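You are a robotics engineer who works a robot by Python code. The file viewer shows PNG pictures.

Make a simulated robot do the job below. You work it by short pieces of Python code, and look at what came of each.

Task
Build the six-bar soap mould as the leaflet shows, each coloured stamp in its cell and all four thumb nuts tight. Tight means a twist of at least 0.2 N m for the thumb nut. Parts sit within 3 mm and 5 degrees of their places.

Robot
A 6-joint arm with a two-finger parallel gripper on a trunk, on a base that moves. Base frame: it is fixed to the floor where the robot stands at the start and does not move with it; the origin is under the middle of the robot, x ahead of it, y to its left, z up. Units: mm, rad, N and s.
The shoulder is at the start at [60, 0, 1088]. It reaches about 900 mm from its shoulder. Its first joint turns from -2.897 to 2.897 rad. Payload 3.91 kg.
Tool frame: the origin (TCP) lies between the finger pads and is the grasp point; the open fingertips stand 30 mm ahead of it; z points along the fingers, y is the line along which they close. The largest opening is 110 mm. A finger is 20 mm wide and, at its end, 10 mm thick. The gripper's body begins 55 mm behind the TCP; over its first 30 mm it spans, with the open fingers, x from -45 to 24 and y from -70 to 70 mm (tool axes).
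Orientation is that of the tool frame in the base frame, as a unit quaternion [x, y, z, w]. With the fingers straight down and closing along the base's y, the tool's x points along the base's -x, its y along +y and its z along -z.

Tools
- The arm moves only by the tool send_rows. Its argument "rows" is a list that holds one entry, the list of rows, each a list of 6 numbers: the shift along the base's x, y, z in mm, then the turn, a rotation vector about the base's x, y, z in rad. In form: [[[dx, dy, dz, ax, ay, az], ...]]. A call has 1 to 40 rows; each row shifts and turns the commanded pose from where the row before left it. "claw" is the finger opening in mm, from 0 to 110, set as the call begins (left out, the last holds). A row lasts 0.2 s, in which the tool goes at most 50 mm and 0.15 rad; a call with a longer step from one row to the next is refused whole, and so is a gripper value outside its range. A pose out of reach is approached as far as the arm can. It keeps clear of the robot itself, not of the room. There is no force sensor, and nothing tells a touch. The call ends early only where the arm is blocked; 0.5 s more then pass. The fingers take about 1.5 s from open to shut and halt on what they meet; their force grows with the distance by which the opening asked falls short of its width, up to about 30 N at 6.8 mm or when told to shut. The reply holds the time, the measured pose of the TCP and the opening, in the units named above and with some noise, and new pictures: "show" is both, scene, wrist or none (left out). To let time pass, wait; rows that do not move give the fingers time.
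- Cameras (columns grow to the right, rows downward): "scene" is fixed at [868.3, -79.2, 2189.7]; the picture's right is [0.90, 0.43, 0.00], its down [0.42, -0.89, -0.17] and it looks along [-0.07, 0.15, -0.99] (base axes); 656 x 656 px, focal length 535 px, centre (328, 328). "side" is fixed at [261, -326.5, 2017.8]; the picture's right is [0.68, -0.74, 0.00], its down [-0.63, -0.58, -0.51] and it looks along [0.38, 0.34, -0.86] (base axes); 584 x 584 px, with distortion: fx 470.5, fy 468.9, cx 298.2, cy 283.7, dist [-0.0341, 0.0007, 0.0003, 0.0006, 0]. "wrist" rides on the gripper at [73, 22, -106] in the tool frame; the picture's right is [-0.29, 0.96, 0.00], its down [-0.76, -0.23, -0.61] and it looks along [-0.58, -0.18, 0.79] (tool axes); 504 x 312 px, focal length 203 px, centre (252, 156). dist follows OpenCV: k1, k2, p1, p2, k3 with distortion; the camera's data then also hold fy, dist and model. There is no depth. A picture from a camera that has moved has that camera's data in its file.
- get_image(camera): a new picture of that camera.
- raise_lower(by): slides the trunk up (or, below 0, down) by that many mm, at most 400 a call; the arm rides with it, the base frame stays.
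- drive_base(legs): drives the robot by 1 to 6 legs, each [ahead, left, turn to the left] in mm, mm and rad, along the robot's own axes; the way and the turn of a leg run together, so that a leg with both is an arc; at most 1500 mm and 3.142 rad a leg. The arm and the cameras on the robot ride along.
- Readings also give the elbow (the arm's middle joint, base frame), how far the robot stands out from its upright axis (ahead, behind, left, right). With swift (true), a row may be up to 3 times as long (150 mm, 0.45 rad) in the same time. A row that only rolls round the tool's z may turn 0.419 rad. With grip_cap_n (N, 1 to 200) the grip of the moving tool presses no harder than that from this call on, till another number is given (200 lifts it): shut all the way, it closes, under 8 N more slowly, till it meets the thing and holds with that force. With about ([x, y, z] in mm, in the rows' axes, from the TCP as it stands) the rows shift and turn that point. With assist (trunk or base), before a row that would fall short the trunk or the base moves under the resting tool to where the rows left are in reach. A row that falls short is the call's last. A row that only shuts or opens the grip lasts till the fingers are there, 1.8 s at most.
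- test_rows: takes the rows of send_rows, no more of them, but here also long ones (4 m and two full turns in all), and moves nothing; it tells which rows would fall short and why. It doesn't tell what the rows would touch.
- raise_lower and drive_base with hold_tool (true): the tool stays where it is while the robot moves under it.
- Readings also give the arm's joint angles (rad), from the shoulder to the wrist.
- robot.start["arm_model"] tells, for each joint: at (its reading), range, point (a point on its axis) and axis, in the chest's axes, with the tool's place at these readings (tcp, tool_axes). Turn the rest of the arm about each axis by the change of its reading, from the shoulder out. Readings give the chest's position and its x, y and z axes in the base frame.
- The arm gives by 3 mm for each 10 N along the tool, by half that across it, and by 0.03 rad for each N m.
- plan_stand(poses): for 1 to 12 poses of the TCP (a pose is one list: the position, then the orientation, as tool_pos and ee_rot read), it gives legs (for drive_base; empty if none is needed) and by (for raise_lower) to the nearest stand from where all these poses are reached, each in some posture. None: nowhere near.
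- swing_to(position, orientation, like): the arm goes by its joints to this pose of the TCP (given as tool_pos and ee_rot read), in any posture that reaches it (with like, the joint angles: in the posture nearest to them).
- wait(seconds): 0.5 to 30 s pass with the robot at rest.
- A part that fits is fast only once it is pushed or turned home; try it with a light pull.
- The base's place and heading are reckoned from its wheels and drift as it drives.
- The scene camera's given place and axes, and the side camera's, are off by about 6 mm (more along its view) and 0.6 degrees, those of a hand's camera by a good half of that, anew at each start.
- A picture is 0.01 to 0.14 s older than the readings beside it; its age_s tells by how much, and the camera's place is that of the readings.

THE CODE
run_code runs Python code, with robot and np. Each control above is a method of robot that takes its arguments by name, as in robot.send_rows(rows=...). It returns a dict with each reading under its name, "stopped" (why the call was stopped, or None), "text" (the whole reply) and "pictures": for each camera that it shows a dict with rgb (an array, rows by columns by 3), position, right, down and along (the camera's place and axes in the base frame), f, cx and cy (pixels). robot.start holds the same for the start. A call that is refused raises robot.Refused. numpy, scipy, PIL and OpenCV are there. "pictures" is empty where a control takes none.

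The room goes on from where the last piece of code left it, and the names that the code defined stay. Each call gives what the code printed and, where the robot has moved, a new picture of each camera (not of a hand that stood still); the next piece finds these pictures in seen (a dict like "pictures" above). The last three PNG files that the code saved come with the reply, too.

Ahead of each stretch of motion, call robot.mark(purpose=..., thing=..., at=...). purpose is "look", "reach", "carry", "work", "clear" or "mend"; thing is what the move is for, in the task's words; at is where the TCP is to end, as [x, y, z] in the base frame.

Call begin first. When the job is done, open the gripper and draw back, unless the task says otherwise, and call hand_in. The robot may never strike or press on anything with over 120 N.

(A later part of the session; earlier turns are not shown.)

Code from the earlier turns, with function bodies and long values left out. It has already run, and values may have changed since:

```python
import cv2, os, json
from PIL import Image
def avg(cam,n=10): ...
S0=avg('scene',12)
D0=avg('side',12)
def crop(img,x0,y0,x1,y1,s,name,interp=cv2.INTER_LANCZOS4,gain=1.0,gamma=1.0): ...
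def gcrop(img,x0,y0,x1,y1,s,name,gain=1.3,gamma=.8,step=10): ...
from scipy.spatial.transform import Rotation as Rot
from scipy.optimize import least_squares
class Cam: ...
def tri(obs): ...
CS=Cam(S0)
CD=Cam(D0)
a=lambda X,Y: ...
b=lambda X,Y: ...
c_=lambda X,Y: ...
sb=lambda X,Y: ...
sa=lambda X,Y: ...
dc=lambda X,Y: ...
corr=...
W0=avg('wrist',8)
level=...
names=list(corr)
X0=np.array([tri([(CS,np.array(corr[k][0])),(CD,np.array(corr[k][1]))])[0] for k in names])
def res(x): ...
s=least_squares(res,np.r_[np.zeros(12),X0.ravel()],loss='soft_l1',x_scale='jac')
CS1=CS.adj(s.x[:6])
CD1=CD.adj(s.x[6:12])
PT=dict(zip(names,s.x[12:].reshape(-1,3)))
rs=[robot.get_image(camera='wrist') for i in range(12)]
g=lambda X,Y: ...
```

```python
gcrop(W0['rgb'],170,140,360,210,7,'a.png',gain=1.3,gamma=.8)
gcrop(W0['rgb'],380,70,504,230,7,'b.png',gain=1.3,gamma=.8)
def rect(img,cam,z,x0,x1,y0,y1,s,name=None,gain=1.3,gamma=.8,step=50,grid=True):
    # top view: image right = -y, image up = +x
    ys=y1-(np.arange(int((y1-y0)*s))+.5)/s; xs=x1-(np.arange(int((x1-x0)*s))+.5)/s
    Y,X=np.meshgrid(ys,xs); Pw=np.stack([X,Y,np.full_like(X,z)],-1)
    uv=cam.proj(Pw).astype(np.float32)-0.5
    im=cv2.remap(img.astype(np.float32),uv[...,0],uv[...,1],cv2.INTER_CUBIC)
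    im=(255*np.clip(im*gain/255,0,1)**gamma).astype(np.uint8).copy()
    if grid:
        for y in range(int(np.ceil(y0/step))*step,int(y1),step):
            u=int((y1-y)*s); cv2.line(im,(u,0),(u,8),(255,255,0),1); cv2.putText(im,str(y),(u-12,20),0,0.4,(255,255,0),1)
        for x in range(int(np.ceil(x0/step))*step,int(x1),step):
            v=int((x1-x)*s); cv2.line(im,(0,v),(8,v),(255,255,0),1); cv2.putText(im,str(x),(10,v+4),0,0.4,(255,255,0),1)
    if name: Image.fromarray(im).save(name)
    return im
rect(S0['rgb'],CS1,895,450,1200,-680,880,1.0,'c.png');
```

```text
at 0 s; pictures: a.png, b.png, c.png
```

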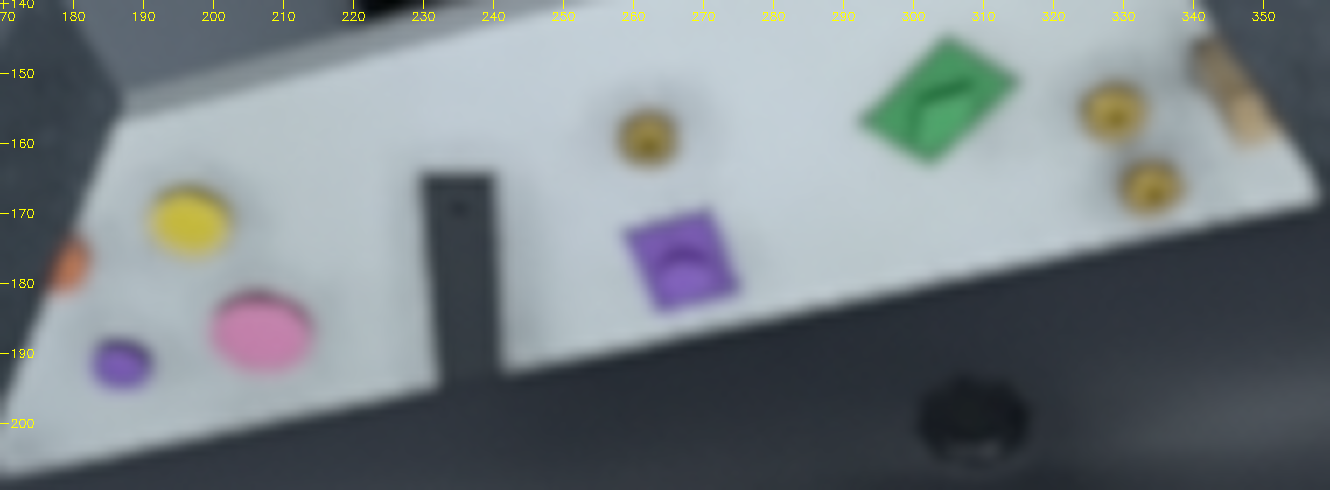

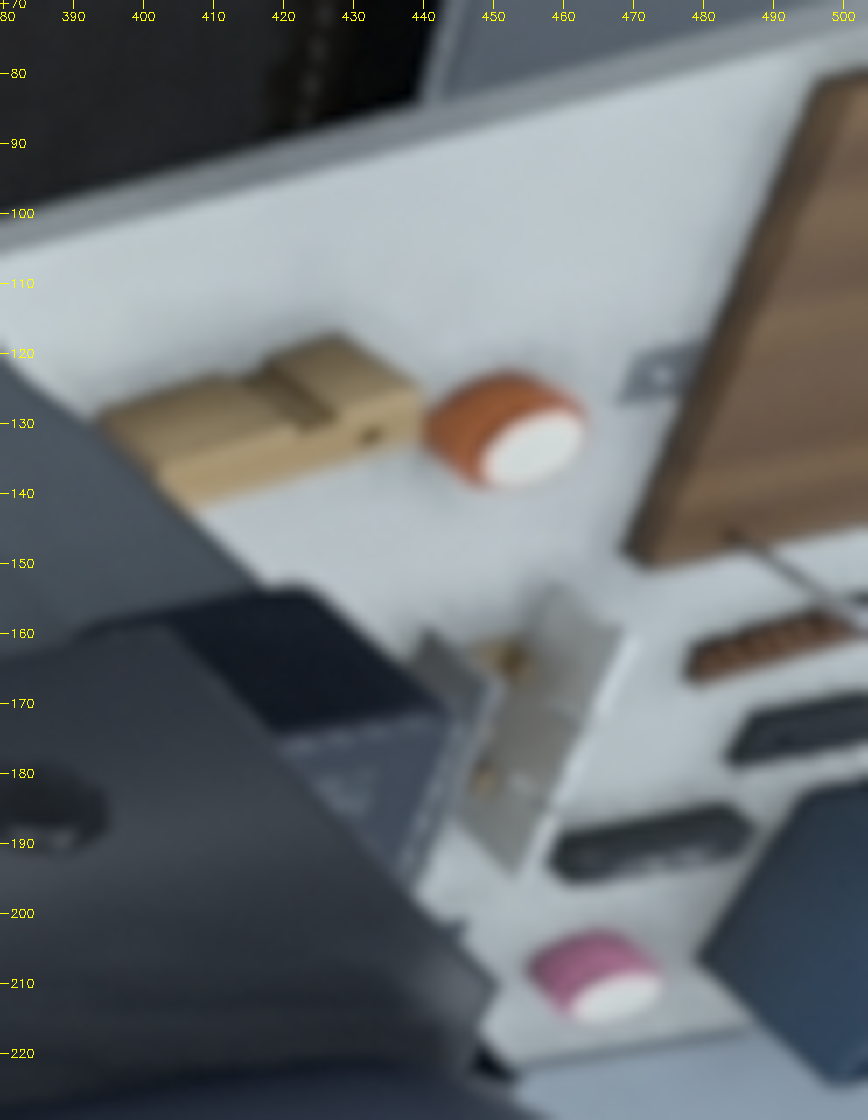

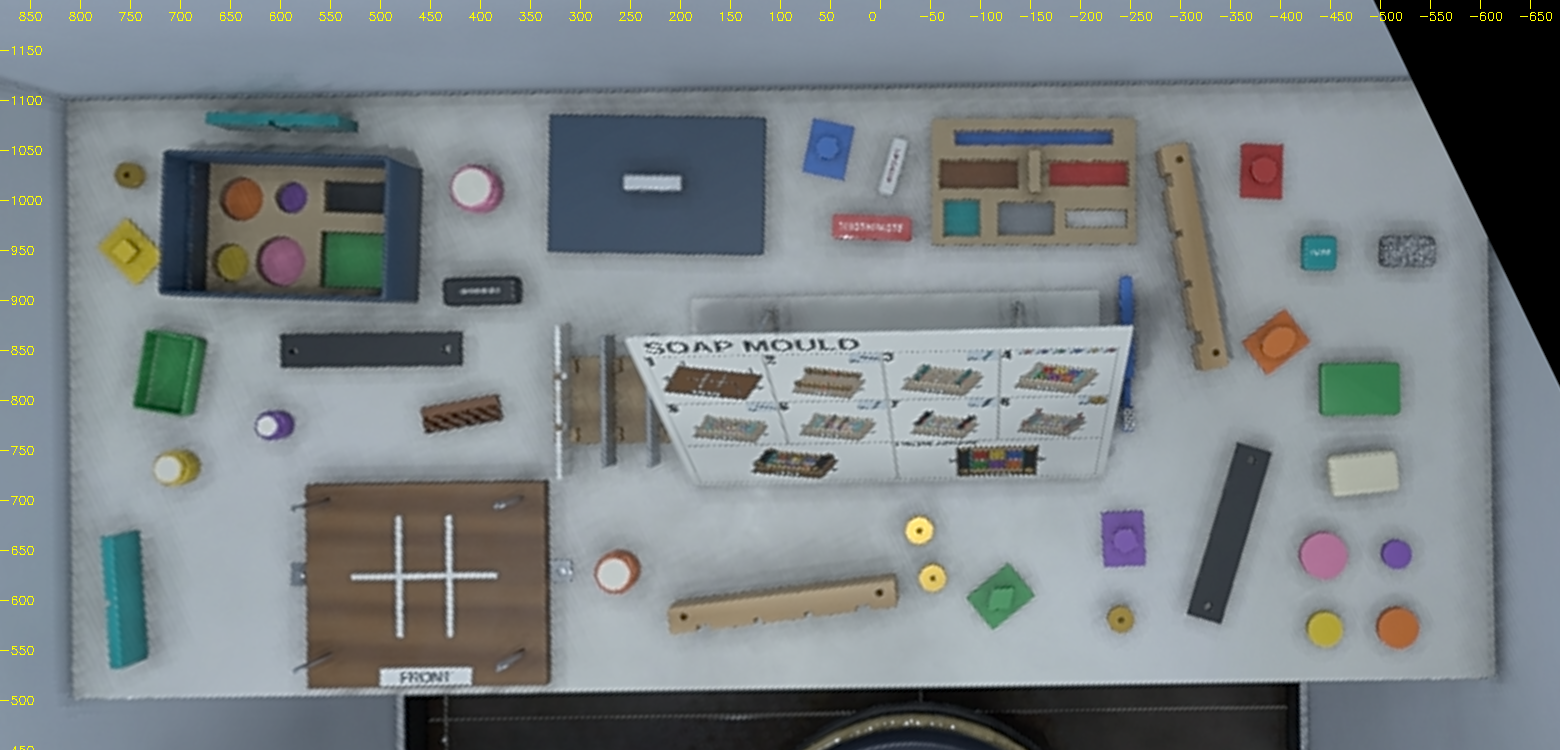

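```python
from scipy.sparse import lil_matrix
# nominal wrist mount
def toolR(q): return Rot.from_quat(q).as_matrix()
Rt0=toolR(robot.start['ee_rot']); CW0=Cam(W0)
print('mount axes in tool',CW0.R@Rt0, (CW0.p-np.array(robot.start['tool_pos']))@Rt0)
wa=lambda X,Y:(170+X/7,140+Y/7); wb=lambda X,Y:(380+X/7,70+Y/7)
wobs={'n3':wa(649,146),'n1':wa(1116,117),'n2':wa(1153,191),'purple':wa(684,282),'ylid':wa(190,225),'plid':wa(262,336),'vlid':wa(121,367),'b1h1':wa(460,208),
'w1h1':wb(371,435),'orjar':wb(532,449),'screw':wb(661,375),'bBR':wb(649,570),'sBRb':wb(728,537),'pjar':wb(617,997)}
for k,uv in wobs.items(): print(k,CW0.proj(PT[k])-uv)
wo=list(wobs)
def res(x):
    cs=CS.adj(x[:6]); cd=CD.adj(x[6:12]); cw=CW0.adj(x[12:18]); X=x[18:].reshape(-1,3)
    r=[(cs.proj(X)-np.array([corr[k][0] for k in names])).ravel()/0.25,(cd.proj(X)-np.array([corr[k][1] for k in names])).ravel()/0.25]
    r.append((cw.proj(np.array([X[names.index(k)] for k in wo]))-np.array([wobs[k] for k in wo])).ravel()/0.3)
    for g in level:
        z=np.array([X[names.index(k),2] for k in g]); r.append((z-z.mean())/0.2)
    r+= [x[:3]/5,x[3:6]/0.007,x[6:9]/5,x[9:12]/0.007,x[12:15]/2.5,x[15:18]/0.005]
    return np.concatenate(r)
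s=least_squares(res,np.r_[np.zeros(18),X0.ravel()],loss='soft_l1',x_scale='jac')
print(s.x[:3],s.x[3:6]*57.3,s.x[6:9],s.x[9:12]*57.3,s.x[12:15],s.x[15:18]*57.3,s.cost)
CS1=CS.adj(s.x[:6]); CD1=CD.adj(s.x[6:12]); CW1=CW0.adj(s.x[12:18]); PT=dict(zip(names,s.x[18:].reshape(-1,3)))
for k in names: print(k,PT[k],CS1.proj(PT[k])-corr[k][0],CD1.proj(PT[k])-corr[k][1], CW1.proj(PT[k])-wobs[k] if k in wobs else '')
C=np.linalg.inv(s.jac.T@s.jac); print(np.sqrt(np.diag(C))[18:21])
```

```text
mount axes in tool [[-0.29  0.96  0.  ]
 [-0.76 -0.23 -0.61]
 [-0.58 -0.18  0.79]] [  72.8    23.31 -104.65]
n3 [0.16 3.78]
n1 [2.13 3.72]
n2 [2.55 4.3 ]
purple [0.53 4.08]
ylid [-0.97  4.  ]
plid [-0.81  4.22]
vlid [-0.96  4.42]
b1h1 [-0.44  3.79]
w1h1 [6.36 3.03]
orjar [7.45 2.45]
screw [7.51 2.39]
bBR [7.61 4.27]
sBRb [7.88 2.69]
pjar [6.72 4.58]
[ 7.71 -4.89  1.43] [-0.05  0.57 -0.26] [  0.28   6.48 -11.69] [-0.29 -0.24  0.37] [-1.25 -0.12  0.85] [ 0.16 -0.25  0.12] 39.69643904095055
cross1 [637.42 486.97 885.11] [ 0.04 -0.04] [0.03 0.07] 
cross2 [637.66 435.9  885.09] [-0.07 -0.09] [ 0.12 -0.04] 
l1 [635.79 534.4  885.12] [ 0.12 -0.12] [0.08 0.37] 
l2 [637.26 387.32 885.12] [0.21 0.12] [-0.22  0.18] 
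l3 [575.43 485.16 885.12] [0.21 0.  ] [-0.06  0.32] 
l4 [697.79 486.59 885.11] [0.09 0.02] [-0.05  0.11] 
l5 [575.22 434.85 885.12] [ 0.13 -0.04] [0.   0.21] 
l6 [697.96 435.84 885.11] [0.1  0.11] [-0.17  0.07] 
bFL [524.08 577.33 885.08] [-0.12  0.11] [-0.07 -0.32] 
bBR [729.89 340.24 885.05] [-0.35  0.03] [-0.06 -0.21] [0.06 0.9 ]
bFR [527.8  337.5  885.08] [-0.18  0.13] [-0.07 -0.5 ] 
sFLt [559.21 556.11 953.52] [-0.1   0.22] [-0.15 -0.44] 
sBLt [713.2  557.96 953.54] [-0.01  0.1 ] [-0.1  -0.08] 
sFRt [560.62 363.09 953.56] [0.13 0.24] [-0.37  0.05] 
sBRt [714.27 364.75 953.54] [0.02 0.3 ] [-0.38 -0.07] 
sFLb [559.15 554.58 885.11] [ 0.06 -0.34] [0.26 0.29] 
sBLb [713.5  556.19 885.08] [-0.19 -0.17] [ 0.36 -0.15] 
sFRb [560.91 361.05 885.07] [-0.35 -0.14] [ 0.27 -0.25] 
sBRb [715.02 362.51 885.13] [ 0.03 -0.33] [ 0.4  -0.01] [-0.15 -0.36]
screw [637.74 326.49 871.02] [-0.04 -0.47] [0.28 0.02] [-0.07 -0.01]
orjar [638.69 268.26 893.83] [-0.02  0.13] [ 0.15 -0.04] [ 0.22 -0.24]
w1h1 [600.2  194.95 910.85] [ 0. -0.] [0.01 0.01] [0.01 0.01]
w1h2 [622.96   2.15 910.84] [-0.08 -0.05] [ 0.07 -0.07] 
n1 [631.39 -49.87 880.01] [-0.04 -0.05] [ 0.01 -0.08] [-0.11  0.01]
n2 [679.38 -36.7  880.  ] [-0.  0.] [-0.06  0.11] [0.08 0.39]
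n3 [ 589.27 -239.25  880.03] [ 0.13 -0.04] [0.01 0.05] [-0.13 -0.1 ]
w2h1 [ 858.07 -330.33  910.85] [-0.02  0.05] [-0.05 -0.04] 
w2h2 [1048.7  -295.59  910.87] [0.09 0.03] [-0.06  0.12] 
b1h1 [ 601.51 -327.98  876.79] [-0.19  0.04] [ 0.01 -0.37] [-0.09 -0.08]
b1h2 [ 749.17 -372.24  876.83] [0.08 0.22] [-0.31  0.05] 
ylid [ 577.56 -445.77  875.05] [ 0.1 -0.1] [0.14 0.16] [ 0.15 -0.09]
olid [ 578.17 -520.58  875.03] [-0.01  0.11] [-0.1  -0.02] 
plid [ 652.1  -445.58  875.02] [-0.05 -0.06] [ 0.06 -0.07] [-0.06 -0.01]
vlid [ 652.69 -519.41  875.01] [-0.07  0.03] [-0.03 -0.  ] [0.11 0.13]
red [1041.12 -385.33  882.73] [-0.14 -0.08] [ 0.16 -0.2 ] 
orange [ 867.88 -399.42  882.77] [ 0.13 -0.02] [-0.02  0.15] 
purple [ 668.79 -243.9   882.76] [ 0.05 -0.1 ] [0.07 0.07] [-0.03  0.02]
b2h1 [862.32 596.52 876.81] [-0.03  0.15] [-0.15 -0.13] 
b2h2 [864.26 441.16 876.82] [ 0.05 -0.18] [0.17 0.18] 
n4 [1040.95  762.4   880.01] [0.02 0.13] [-0.18 -0.05] 
yjar [745.6  714.81 891.69] [0.   0.02] [-0.02 -0.01] 
vjar [787.78 614.75 892.44] [0.01 0.18] [-0.21 -0.08] 
pjar [1025.55  408.74  894.07] [ 0.03 -0.13] [0.11 0.15] [0.01 0.07]
tcorner [510.5  819.71 872.44] [-0.02 -0.23] [0.25 0.1 ] 
[4.73 5.75 5.78]
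at 0 s; pictures: none, as the robot has not moved
```

```python
def T2(u,v): return tri([(CS1,np.array(u,float)),(CD1,np.array(v,float))])
s5=lambda X,Y:(240+X/5,280+Y/5); d5=lambda X,Y:(265+X/5,175+Y/5)
L={}
for n,u,v in [('TL',s5(751,76),d5(233,58)),('TR',s5(333,1045),d5(950,540)),('BL',s5(428,80),d5(50,515)),('BR',s5(80,840),d5(643,985)),
 ('boxTL',sa(838,385),dc(628,198)),('boxBL',sa(1040,477),dc(785,98)),('boxBR',sa(895,770),dc(1010,258)),('boxFR',sa(690,674),dc(855,375)),
 ('teal2L',sa(1064,552),dc(853,124)),('teal2R',sa(978,730),dc(988,220)),('teal1F',sa(350,110),dc(112,497)),('teal1B',sa(531,172),dc(272,380)),
 ('ldF',a(528,873),b(842,412)),('ldB',a(922,1045),b(1093,200)),('c1F',a(508,995),b(938,457)),('c1B',a(841,1143),b(1153,270)),('c2F',a(456,1105),b(1014,515))]:
    X,e=T2(u,v); L[n]=X; print(n,X,e)
o=L['TL']; ex=L['TR']-L['TL']; ey=L['BL']-L['TL']
Wd,Hd=1600,int(1600*np.linalg.norm(ey)/np.linalg.norm(ex))
U,V=np.meshgrid(np.arange(Wd)/Wd,np.arange(Hd)/Hd)
Pw=o+U[...,None]*ex+V[...,None]*ey
uv=CD1.proj(Pw).astype(np.float32)-.5
im=cv2.remap(D0['rgb'],uv[...,0],uv[...,1],cv2.INTER_LANCZOS4)
Image.fromarray((255*np.clip(im*1.35/255,0,1)**.85).astype(np.uint8)).save('a.png')
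rect(S0['rgb'],CS1,880,850,1180,430,860,3,'b.png',step=20);
rect(S0['rgb'],CS1,880,520,1100,-460,240,2.2,'c.png',step=20);
```

```text
TL [ 873.39  194.74 1129.75] [array([-0.  ,  0.04]), array([-0.03, -0.01])]
TR [ 883.77 -220.14 1125.15] [array([ 0.05, -0.46]), array([0.39, 0.11])]
BL [726.29 190.5  875.1 ] [array([-0.  ,  0.12]), array([-0.1 , -0.04])]
BR [ 734.16 -220.98  866.94] [array([-0.04,  0.36]), array([-0.32, -0.12])]
boxTL [919.05 687.13 945.75] [array([-0.  ,  0.14]), array([-0.09, -0.05])]
boxBL [1056.27  685.74  941.97] [array([ 0.  , -0.09]), array([0.06, 0.03])]
boxBR [1046.13  468.17  947.61] [array([-0.  ,  0.07]), array([-0.05, -0.02])]
boxFR [910.82 471.33 945.25] [array([-0.01,  0.82]), array([-0.59, -0.29])]
teal2L [1093.58  663.66  910.04] [array([-0.01,  0.19]), array([-0.12, -0.06])]
teal2R [1087.97  529.83  912.06] [array([-0.  ,  0.13]), array([-0.09, -0.04])]
teal1F [553.81 754.29 911.43] [array([0.01, 0.11]), array([-0.08, -0.04])]
teal1B [680.21 764.73 908.12] [array([0.01, 0.41]), array([-0.3 , -0.16])]
ldF [735.82 316.37 910.32] [array([0.  , 0.13]), array([-0.11, -0.05])]
ldB [887.88 319.97 906.14] [array([ 0.  , -0.21]), array([0.16, 0.07])]
c1F [748.   273.34 907.62] [array([0.  , 0.11]), array([-0.09, -0.04])]
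c1B [876.55 274.35 908.54] [array([ 0.  , -0.12]), array([0.1 , 0.04])]
c2F [748.18 229.26 909.64] [array([-0.  , -0.18]), array([0.14, 0.06])]
at 0 s; pictures: a.png, b.png, c.png
```

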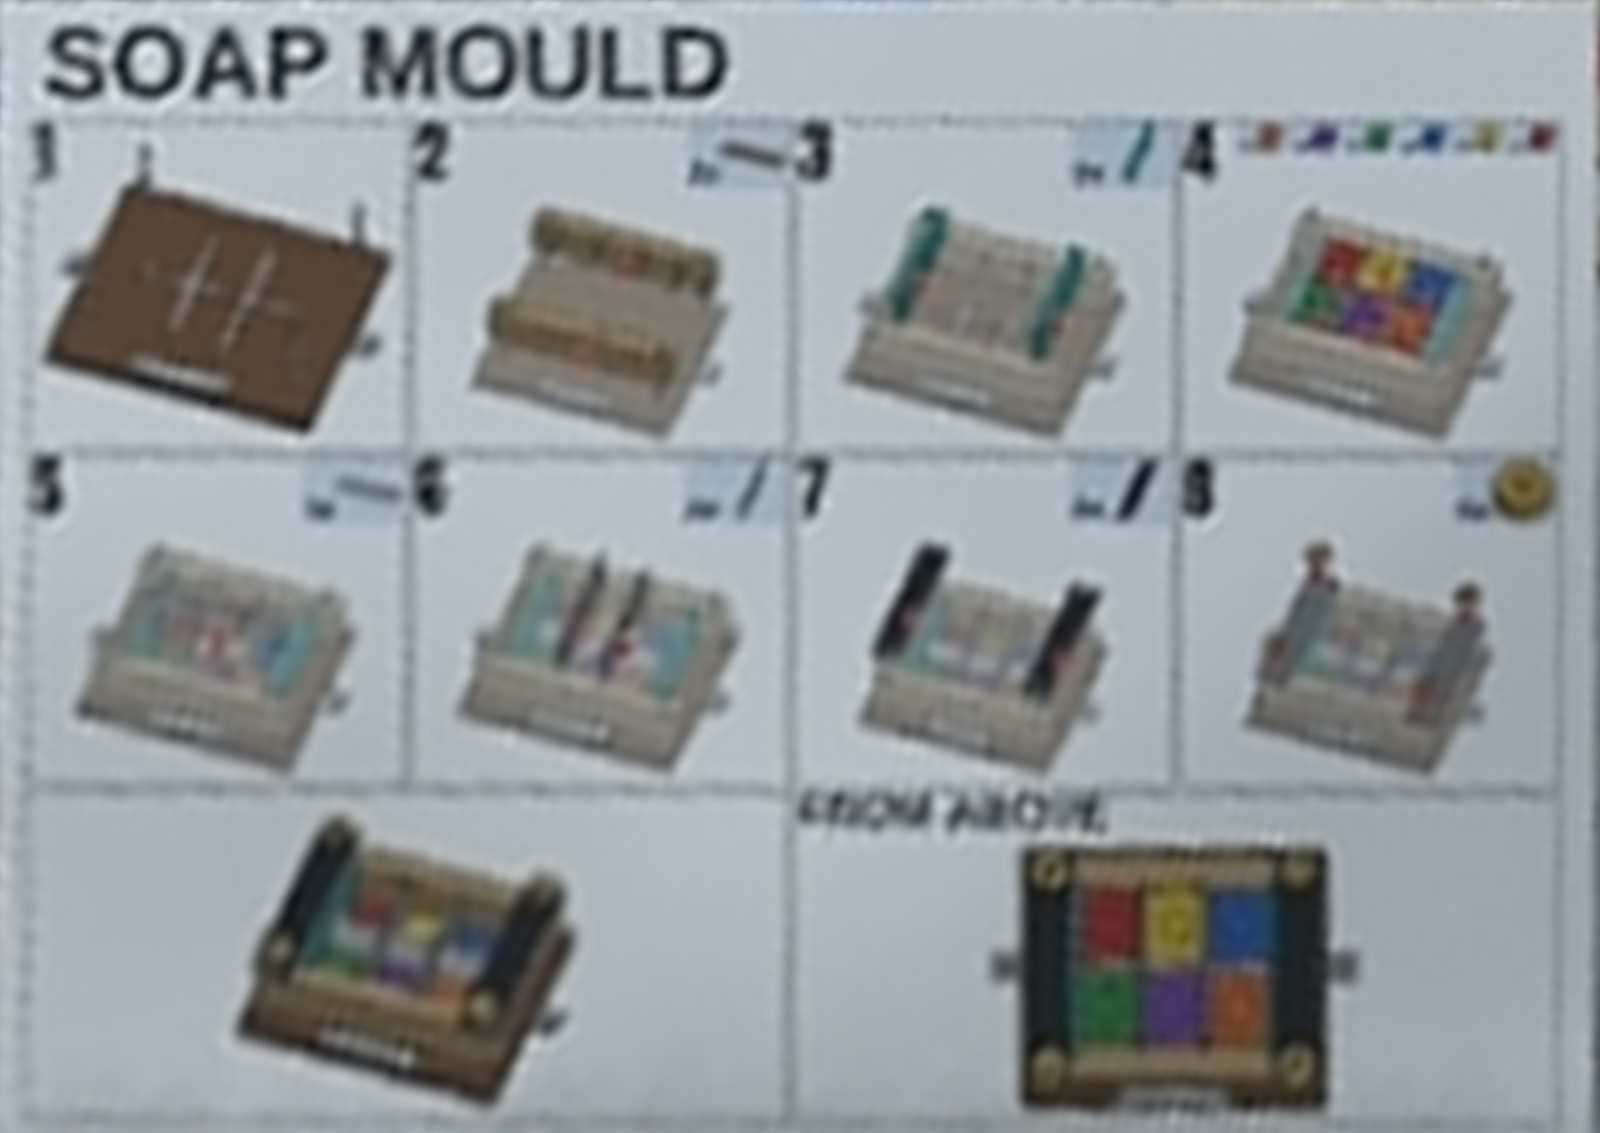

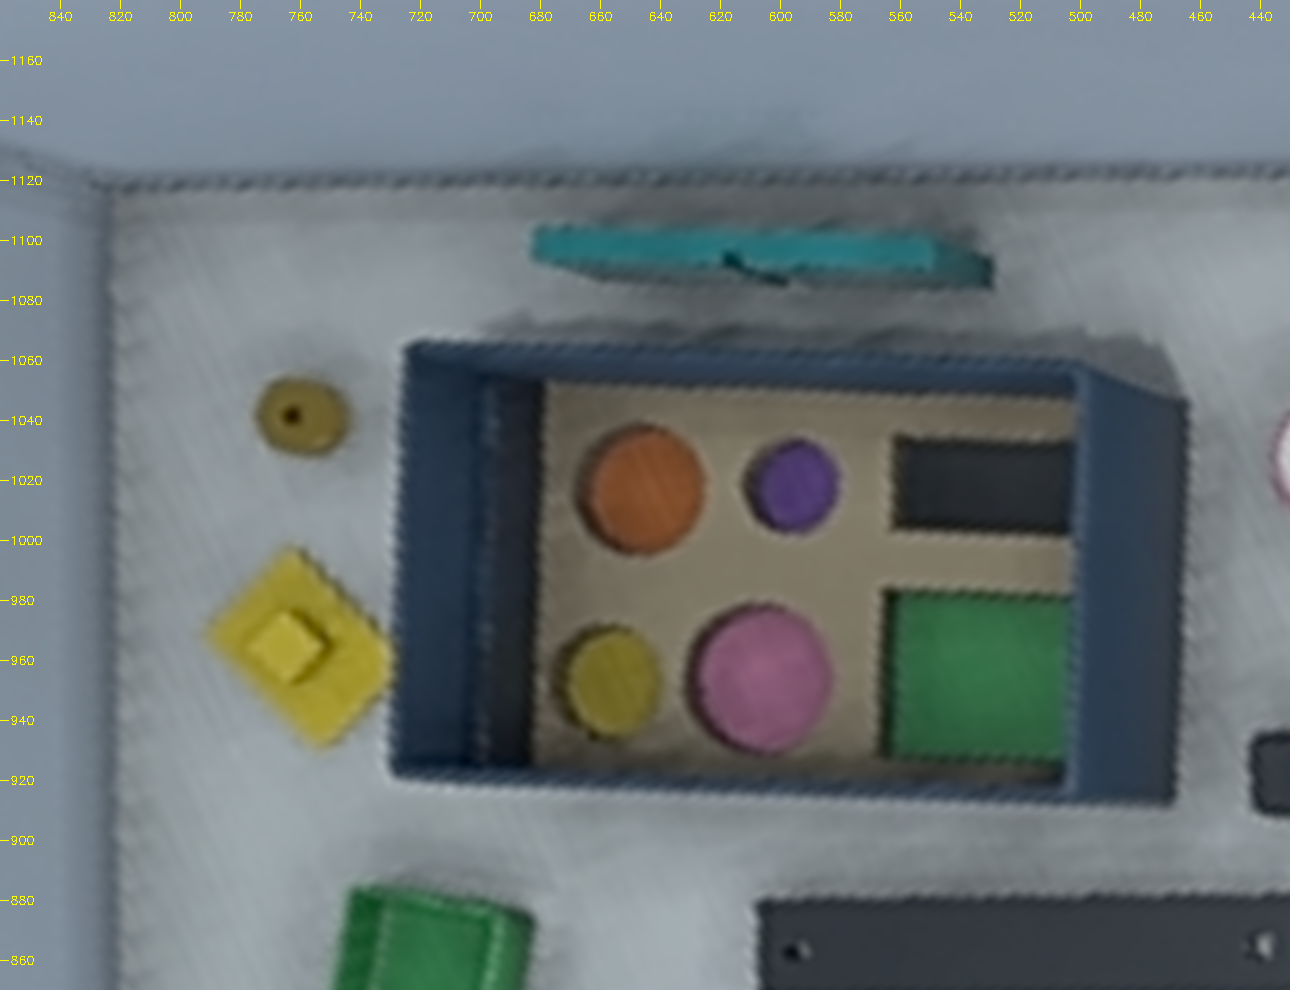

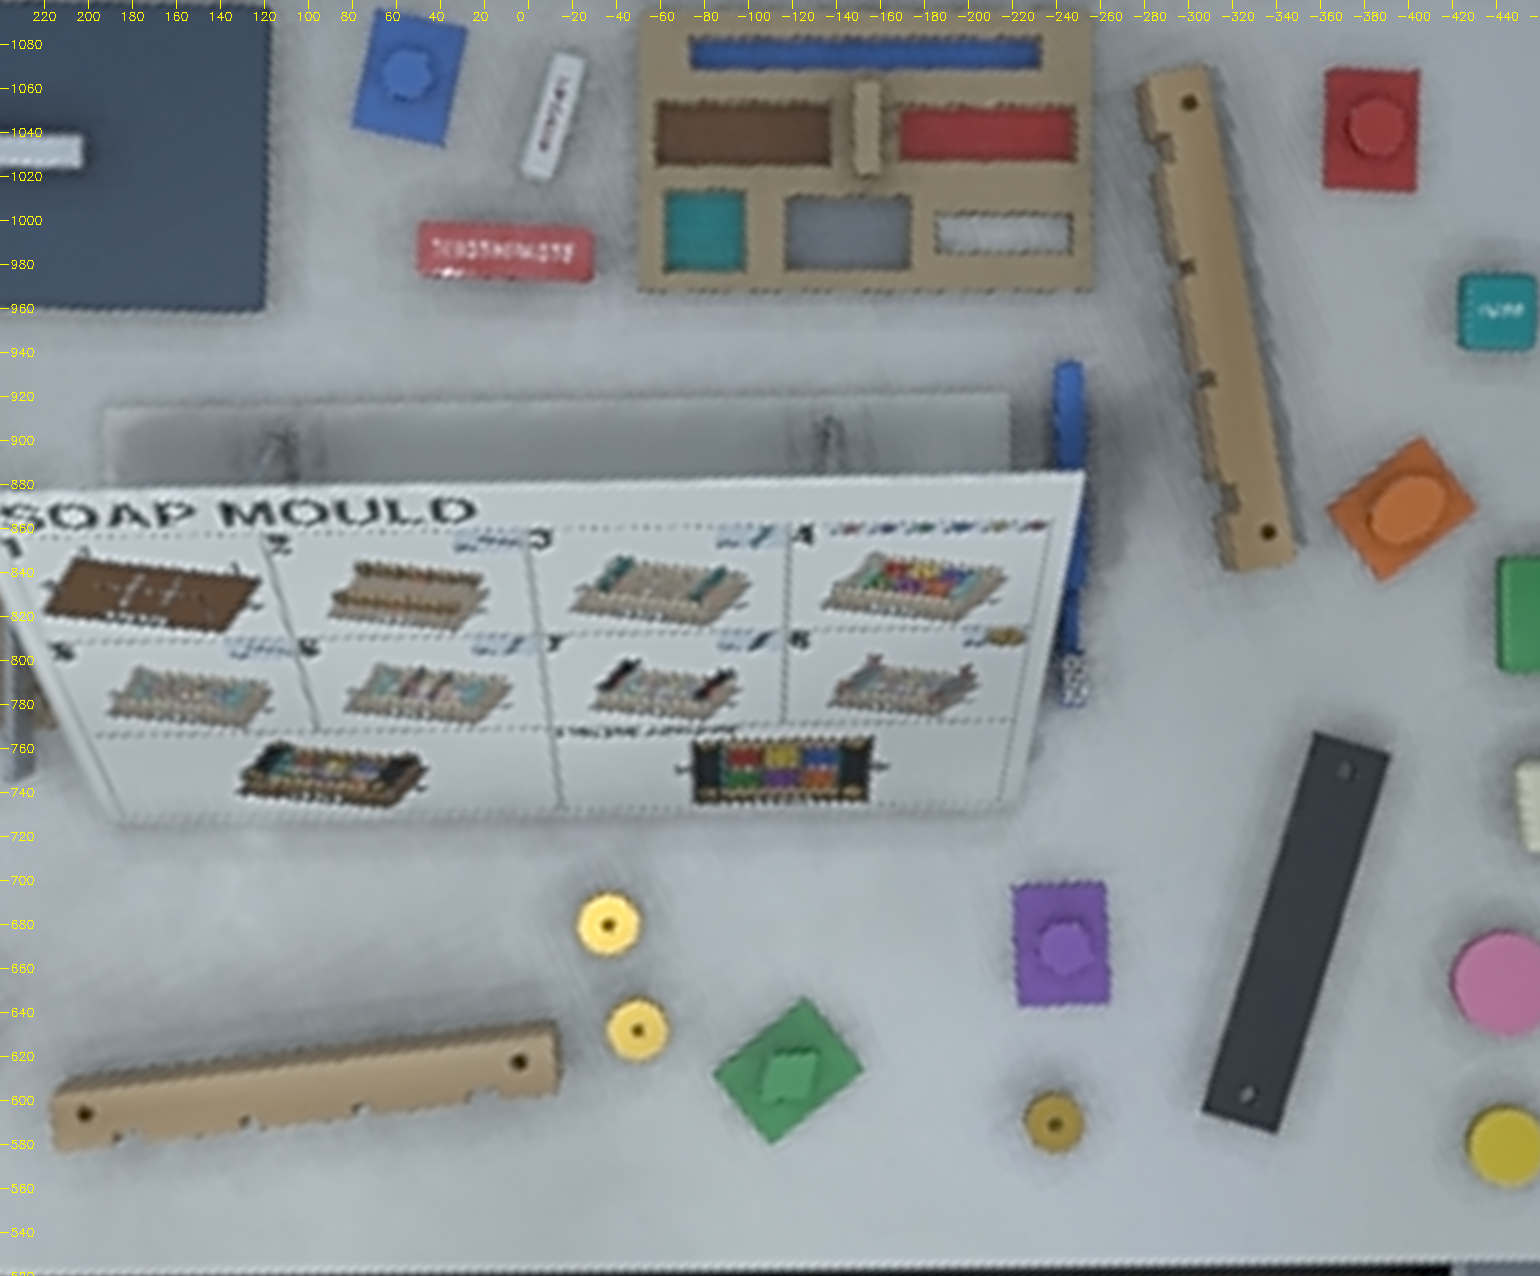

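```python
AM=robot.start['arm_model']
JI=[0,1,3,4,5,6]
def fk(q7,full=False):
    # chest frame
    T=np.eye(4); pts=[]
    for i in range(7):
        p=np.array(AM['point'][i]); ax=np.array(AM['axis'][i])
        pts.append(T[:3,:3]@p+T[:3,3])
        if i==2: continue
        R=Rot.from_rotvec(ax/np.linalg.norm(ax)*(q7[i]-AM['at'][i])).as_matrix()
        M=np.eye(4); M[:3,:3]=R; M[:3,3]=p-R@p; T=T@M
    tcp=T[:3,:3]@np.array(AM['tcp'])+T[:3,3]; Rt=T[:3,:3]@np.array(AM['tool_axes']).T
    return (tcp,Rt,np.array(pts)) if full else (tcp,Rt)
def Rdown(yaw=0,tilt=0,tdir=0):
    # yaw: turn about base z from the start orientation; tilt: fingers lean toward horizontal direction tdir (deg)
    R0=np.diag([-1.,1,-1]); R=Rot.from_euler('z',yaw,degrees=True).as_matrix()@R0
    d=np.array([np.cos(np.radians(tdir)),np.sin(np.radians(tdir)),0]); ax=np.cross([0,0,-1],d)
    return Rot.from_rotvec(ax*np.radians(tilt)).as_matrix()@R
def Q(R): return Rot.from_matrix(R).as_quat().tolist()
for nm,p,R in [('blue',[1066,52,905],Rdown(0)),('teal2',[1090,597,920],Rdown(90)),('mould',[715,460,930],Rdown(90)),('red',[1041,-385,905],Rdown(0))]:
    r=robot.plan_stand(poses=[list(p)+Q(R)]); print(nm,r['text'])
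# wall corner
for uv in [(600,103),(656,42)]: print(CS1.ray(np.array(uv,float)))
gcrop(S0['rgb'],500,20,656,200,6,'a.png',gain=1.6,gamma=1.2)
gcrop(D0['rgb'],170,0,300,150,7,'b.png',gain=1.8,gamma=1.2)
gcrop(S0['rgb'],0,260,90,390,8,'c.png',gain=2,gamma=.8)
```

```text
blue legs: [[525.0, 0.0, 0.0]]
by: -200.0
teal2 legs: [[525.0, 450.0, 0.0]]
by: -200.0
mould legs: [[225.0, 150.0, 0.0]]
by: 0.0
red legs: [[525.0, -150.0, 0.0]]
by: -200.0
[ 0.17  0.62 -0.77]
[ 0.19  0.69 -0.7 ]
at 0 s; pictures: scene, wrist, side, a.png, b.png, c.png
```

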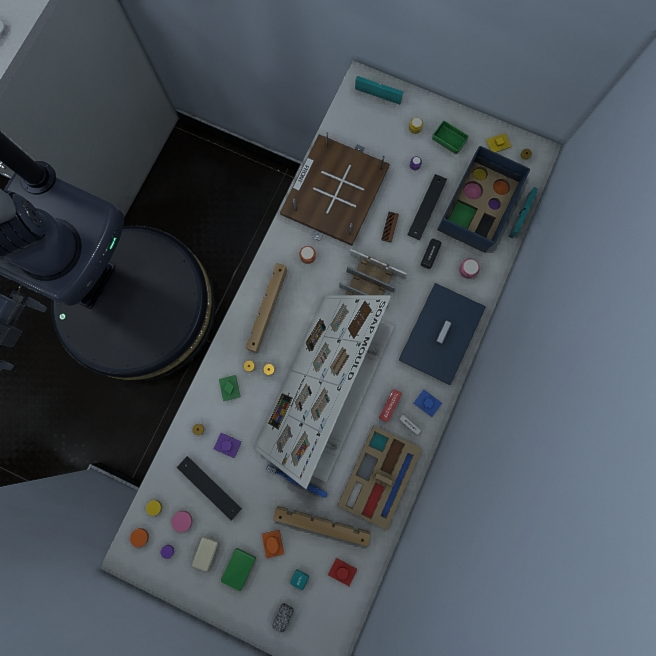

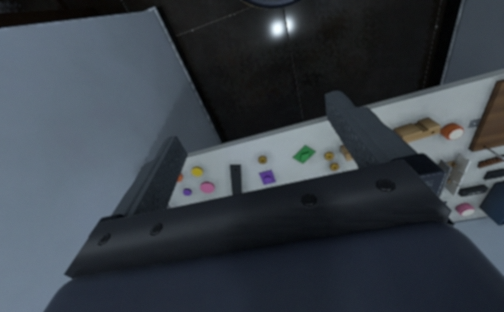

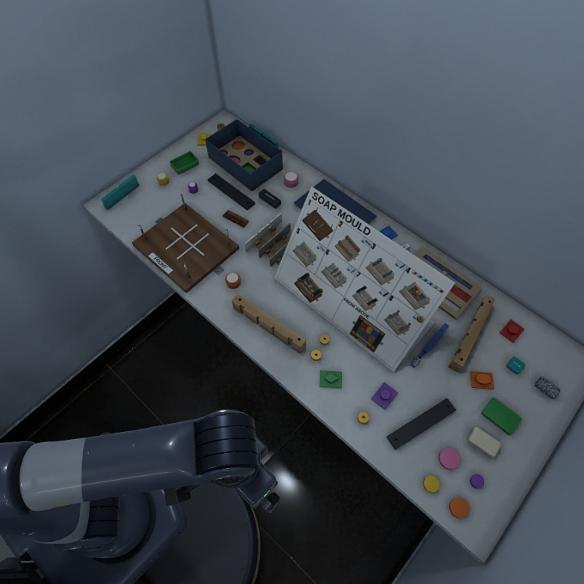

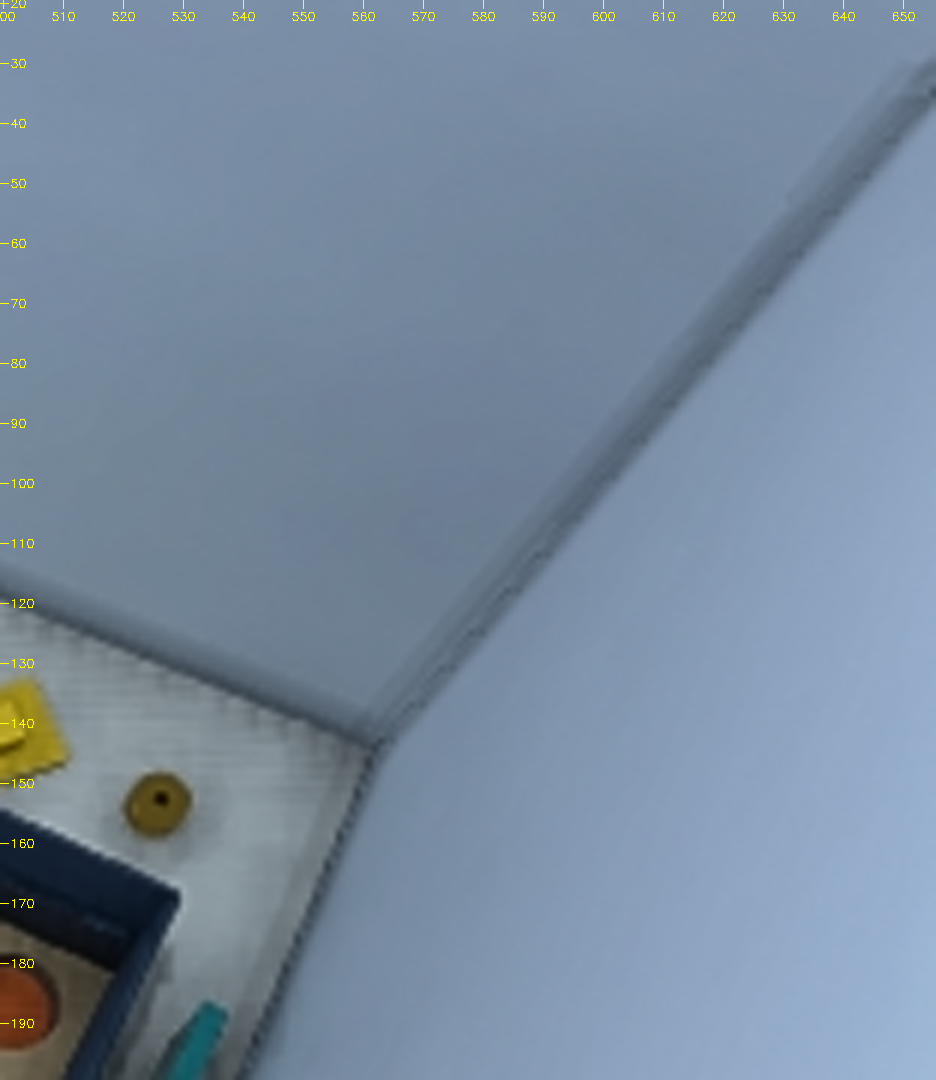

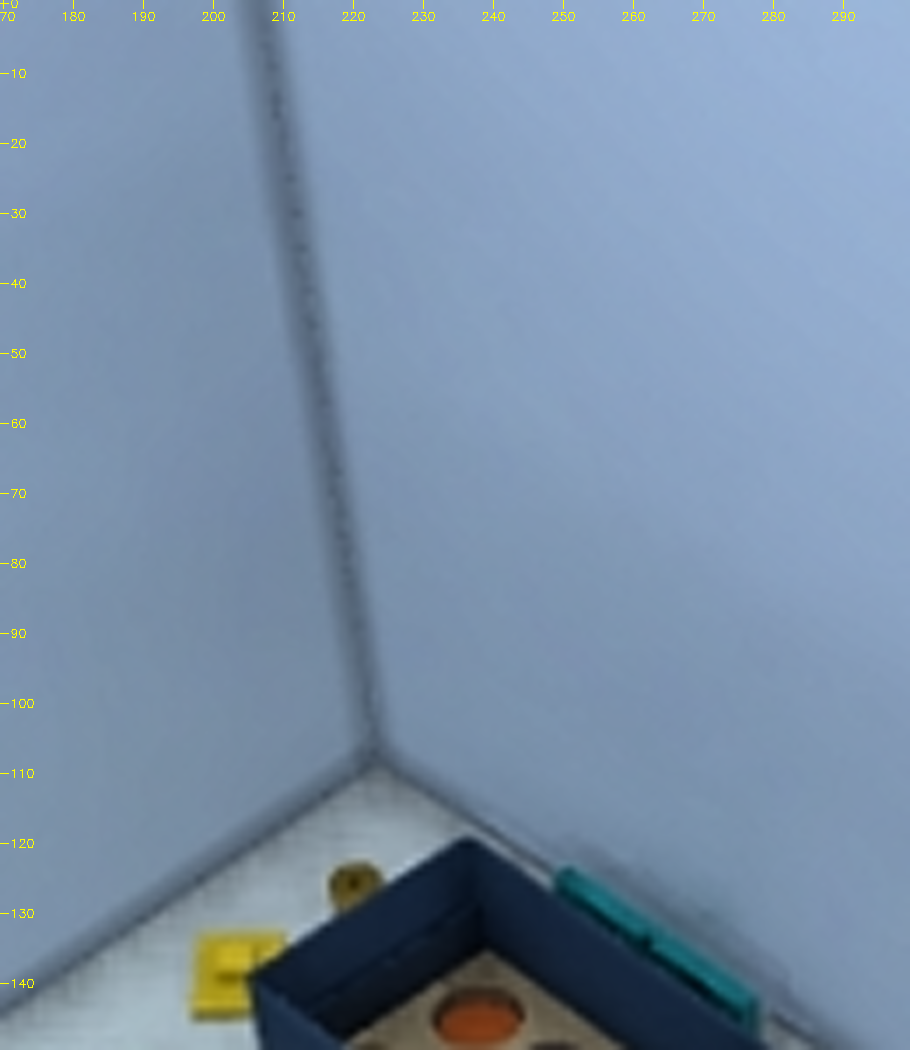

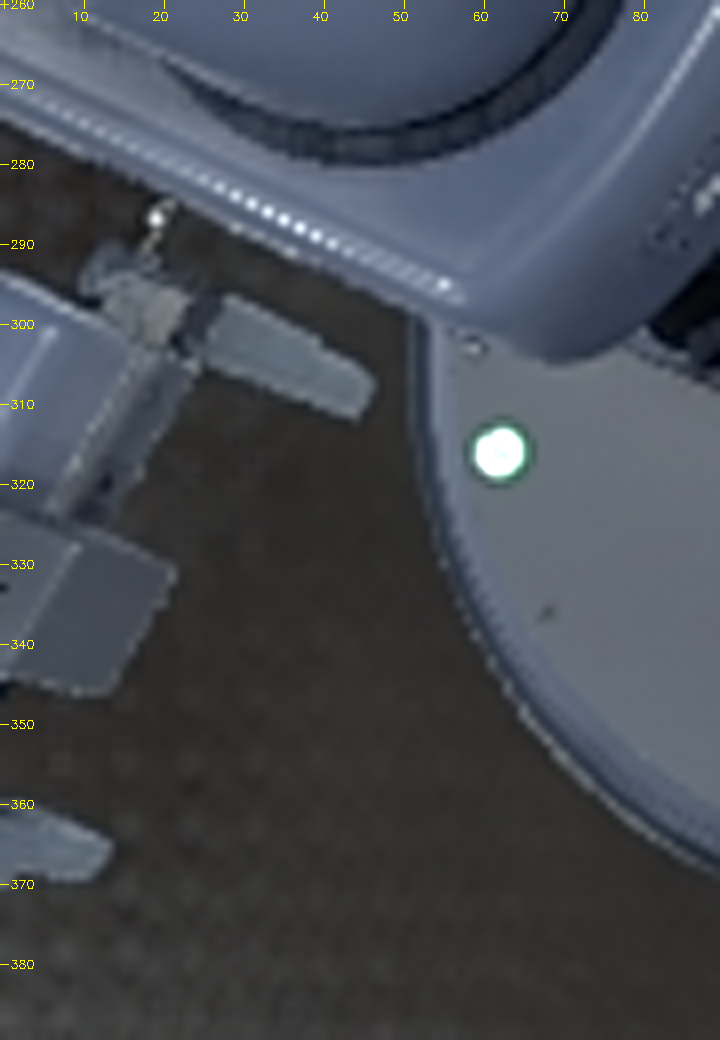

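```python
# wrist camera in the tool frame
MR=CW0.R@Rt0
print(np.round(MR,4))
CT=CW0.copy(); CT.p=np.array([73.,22,-106]); CT.R=MR
def onplane(c,uv,ax,val):
    d=c.ray(np.array(uv,float)); t=(val-c.p[ax])/d[ax]; return c.p+t*d
for uv in [(403,159),(450,211),(65,274),(100,222),(442,223),(73,279),(504,283),(44,312)]:
    print(uv,onplane(CT,uv,0,24),onplane(CT,uv,0,16))
im=gcrop(W0['rgb'],300,70,504,240,6,'a.png',gain=2,gamma=.8)
im=gcrop(W0['rgb'],50,120,220,290,6,'b.png',gain=2,gamma=.8)
for y in (55,-55):
  for x in (10,-10):
    print(y,x,CT.proj([x,y,30]),CT.proj([x,y,0]),CT.proj([x,y+10*np.sign(y),30]))
```

```text
[[-0.29  0.96  0.  ]
 [-0.76 -0.23 -0.61]
 [-0.58 -0.18  0.79]]
(403, 159) [ 24.    54.14 -58.4 ] [ 16.    59.39 -50.63]
(450, 211) [ 24.    53.72 -77.16] [ 16.    58.9  -72.45]
(65, 274) [ 24.   -55.36 -77.51] [ 16.   -67.99 -72.86]
(100, 222) [ 24.   -55.7  -58.27] [ 16.   -68.39 -50.47]
(442, 223) [ 24.    50.48 -79.63] [ 16.    55.14 -75.33]
(73, 279) [ 24.   -50.39 -79.54] [ 16.   -62.21 -75.22]
(504, 283) [ 24.    51.94 -91.66] [ 16.    56.83 -89.32]
(44, 312) [ 24.   -53.38 -87.63] [ 16.   -65.69 -84.63]
55 10 [325.23  93.93] [340.35 113.29] [340.37  89.71]
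55 -10 [327.42 119.24] [341.55 141.59] [341.39 115.66]
-55 10 [181.21 134.04] [168.61 157.69] [169.86 137.2 ]
-55 -10 [193.  153.7] [183.33 178.67] [182.29 156.44]
at 0 s; pictures: a.png, b.png
```

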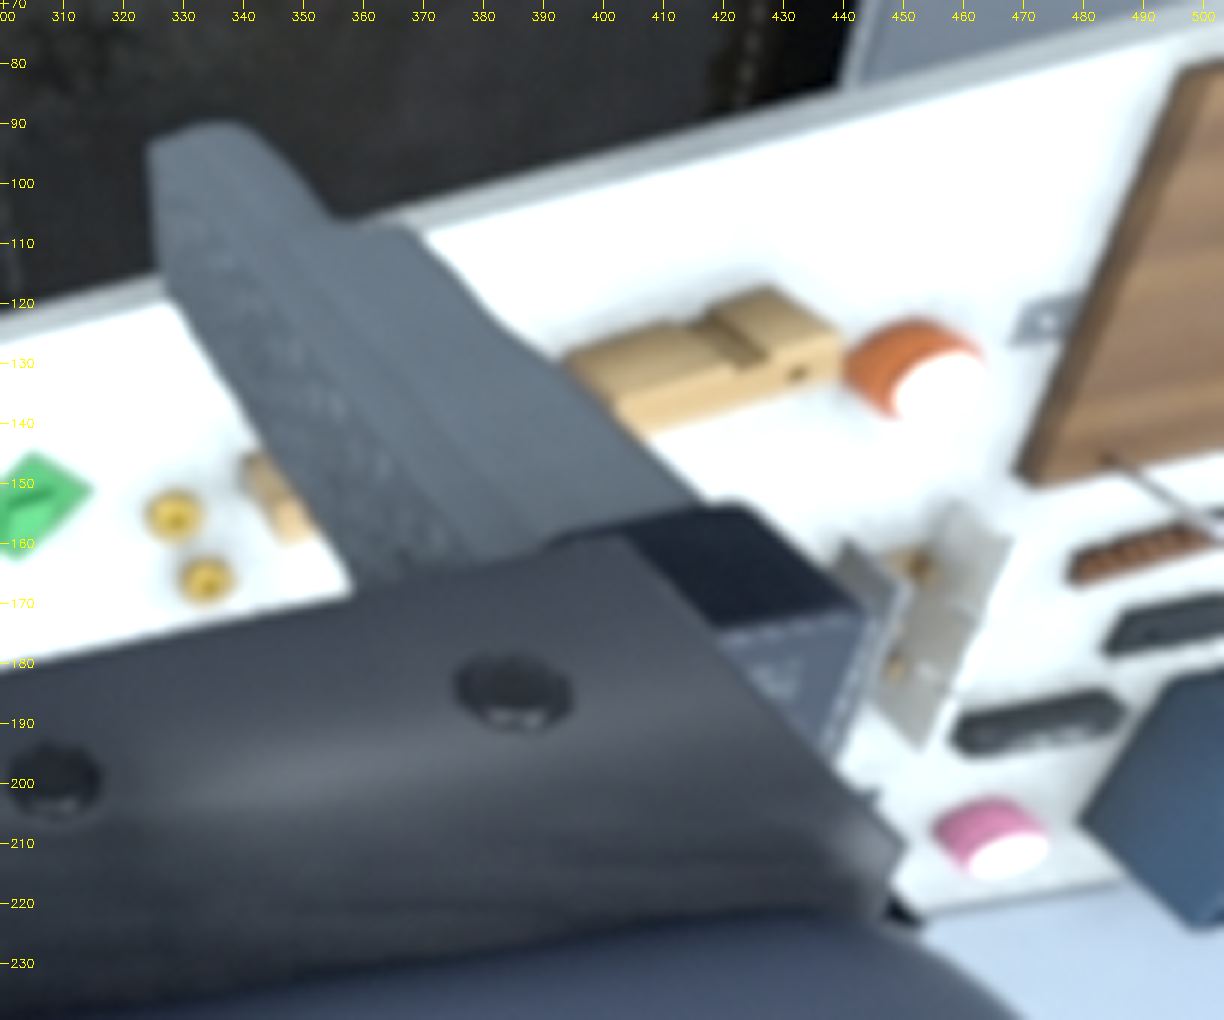

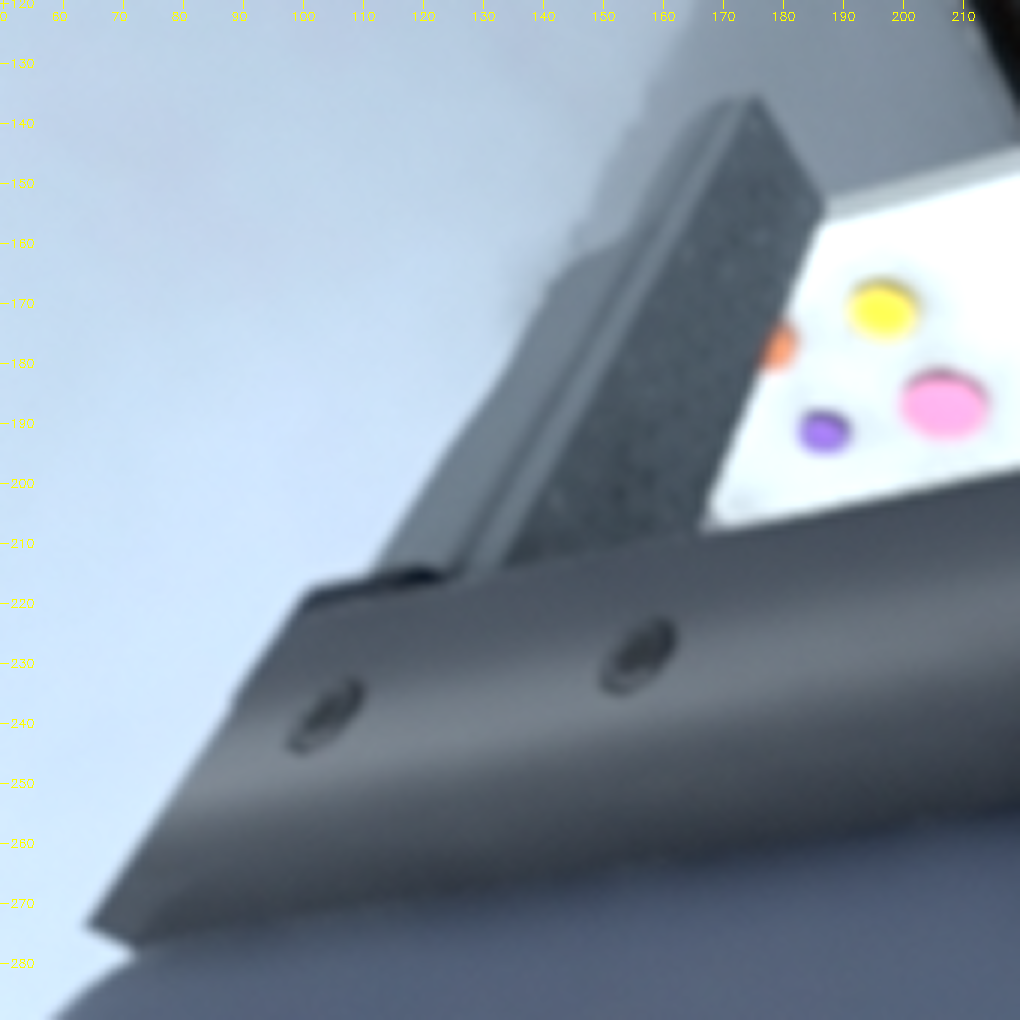

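```python
f=lambda X,Y:(300+X/6,70+Y/6)
for X,Y in [(148,148),(215,122),(245,125),(290,165),(335,218),(380,222),(410,228),(500,325),(560,365),(700,497),(745,502),(865,607),(163,290),(352,592)]:
    print((X,Y),onplane(CT,f(X,Y),0,10),onplane(CT,f(X,Y),0,8))
f=lambda X,Y:(50+X/6,120+Y/6)
for X,Y in [(757,97),(725,100),(690,130),(632,235),(570,265),(500,385),(370,570),(828,210),(500,565)]:
    print((X,Y),onplane(CT,f(X,Y),0,10),onplane(CT,f(X,Y),0,8), onplane(CT,f(X,Y),1,-55))
```

```text
(148, 148) [10.   54.37 29.11] [ 8.  55.4 33.4]
(215, 122) [10.   62.34 30.98] [ 8.   63.62 35.33]
(245, 125) [10.   64.68 28.12] [ 8.   66.03 32.38]
(290, 165) [10.   65.13 16.05] [ 8.   66.5  19.93]
(335, 218) [10.   64.59  3.17] [ 8.   65.95  6.64]
(380, 222) [10.   67.49  0.36] [ 8.   68.94  3.74]
(410, 228) [10.   69.11 -2.01] [ 8.   70.6   1.29]
(500, 325) [ 10.    68.24 -19.8 ] [  8.    69.71 -17.06]
(560, 365) [ 10.    69.23 -26.52] [  8.    70.73 -24.  ]
(700, 497) [ 10.    69.09 -43.09] [  8.    70.59 -41.09]
(745, 502) [ 10.    70.94 -44.34] [  8.    72.5  -42.38]
(865, 607) [ 10.    71.03 -54.3 ] [  8.    72.59 -52.66]
(163, 290) [10.   47.2  -1.75] [ 8.   48.    1.56]
(352, 592) [ 10.    47.05 -45.03] [  8.    47.84 -43.09]
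(757, 97) [ 10.   -58.99  28.73] [  8.   -61.56  33.01] [ 13.1 -55.   22.1]
(725, 100) [ 10.   -64.3   30.46] [  8.   -67.03  34.79] [ 16.79 -55.    15.76]
(690, 130) [ 10.   -67.26  24.61] [  8.   -70.09  28.76] [ 18.65 -55.     6.67]
(632, 235) [ 10.   -66.18   2.51] [  8.   -68.98   5.96] [ 17.99 -55.   -11.24]
(570, 265) [ 10.   -72.89  -0.48] [  8.   -75.9    2.87] [ 21.88 -55.   -20.37]
(500, 385) [ 10.   -71.68 -19.65] [  8.   -74.65 -16.91] [ 21.21 -55.   -35.02]
(370, 570) [ 10.   -72.89 -41.45] [  8.   -75.9  -39.41] [ 21.88 -55.   -53.62]
(828, 210) [ 10.   -39.96  -2.8 ] [  8.   -41.93   0.48] [ -5.29 -55.    22.25]
(500, 565) [ 10.   -58.37 -44.05] [  8.   -60.92 -42.09] [ 12.64 -55.   -46.65]
at 0 s; pictures: none, as the robot has not moved
```

```python
def overlay(img,cam,polys,x0,y0,x1,y1,s,name,gain=1.5,gamma=.8,pts=[]):
    im=gcrop(img,x0,y0,x1,y1,s,None,gain=gain,gamma=gamma,step=20)
    cols=[(255,0,0),(0,255,0),(0,160,255),(255,0,255),(255,255,0),(0,255,255)]
    for i,P_ in enumerate(polys):
        uv=(cam.proj(np.array(P_,float))-[x0,y0])*s-0.5
        cv2.polylines(im,[np.round(uv*16).astype(np.int32)],False,cols[i%6],1,cv2.LINE_AA,4)
    for P_ in pts:
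        u=(cam.proj(np.array(P_,float))-[x0,y0])*s-0.5
        cv2.circle(im,tuple(np.round(u*16).astype(int).tolist()),32,(255,0,0),1,cv2.LINE_AA,4)
    if name: Image.fromarray(im).save(name)
    return im
def circ(c,r,n=40):
    t=np.linspace(0,2*np.pi,n); return np.array(c)+np.stack([r*np.cos(t),r*np.sin(t),0*t],-1)
def rectp(x0,x1,y0,y1,z): return [[x0,y0,z],[x1,y0,z],[x1,y1,z],[x0,y1,z],[x0,y0,z]]
polys=[circ([60,0,922],80),rectp(-200,170,-120,150,920),rectp(-200,170,-120,150,820),circ([0,0,100],296)]
overlay(S0['rgb'],CS1,polys,0,130,220,390,4,'a.png',gain=2)
overlay(D0['rgb'],CD1,polys,0,400,300,584,4,'b.png',gain=2)
for uv in [(186,518),(178,537),(124,584)]: print([CD1.onz(np.array(uv,float),z) for z in (920,870,820)])
for uv in [(123,222),(110,262),(80,302),(60,298),(100,200),(113,243)]: print([CS1.onz(np.array(uv,float),z) for z in (920,870,820)])
```

```text
[array([ 160.22, -104.16,  920.  ]), array([155.56, -94.22, 870.  ]), array([150.91, -84.28, 820.  ])]
[array([ 125.58, -119.33,  920.  ]), array([ 119.33, -110.09,  870.  ]), array([ 113.08, -100.85,  820.  ])]
[array([  -2.22, -105.83,  920.  ]), array([-14.35, -95.97, 870.  ]), array([-26.48, -86.11, 820.  ])]
[array([190.04, 137.94, 920.  ]), array([163.06, 146.68, 870.  ]), array([136.08, 155.41, 820.  ])]
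[array([211.42,  33.07, 920.  ]), array([185.28,  37.68, 870.  ]), array([159.13,  42.28, 820.  ])]
[array([194.48, -86.77, 920.  ]), array([167.68, -86.88, 870.  ]), array([140.87, -86.99, 820.  ])]
[array([144.98, -98.91, 920.  ]), array([116.22, -99.5 , 870.  ]), array([  87.47, -100.08,  820.  ])]
[array([108.74, 164.51, 920.  ]), array([ 78.55, 174.28, 870.  ]), array([ 48.37, 184.06, 820.  ])]
[array([194.15,  79.18, 920.  ]), array([167.32,  85.6 , 870.  ]), array([140.5 ,  92.02, 820.  ])]
at 0 s; pictures: a.png, b.png
```

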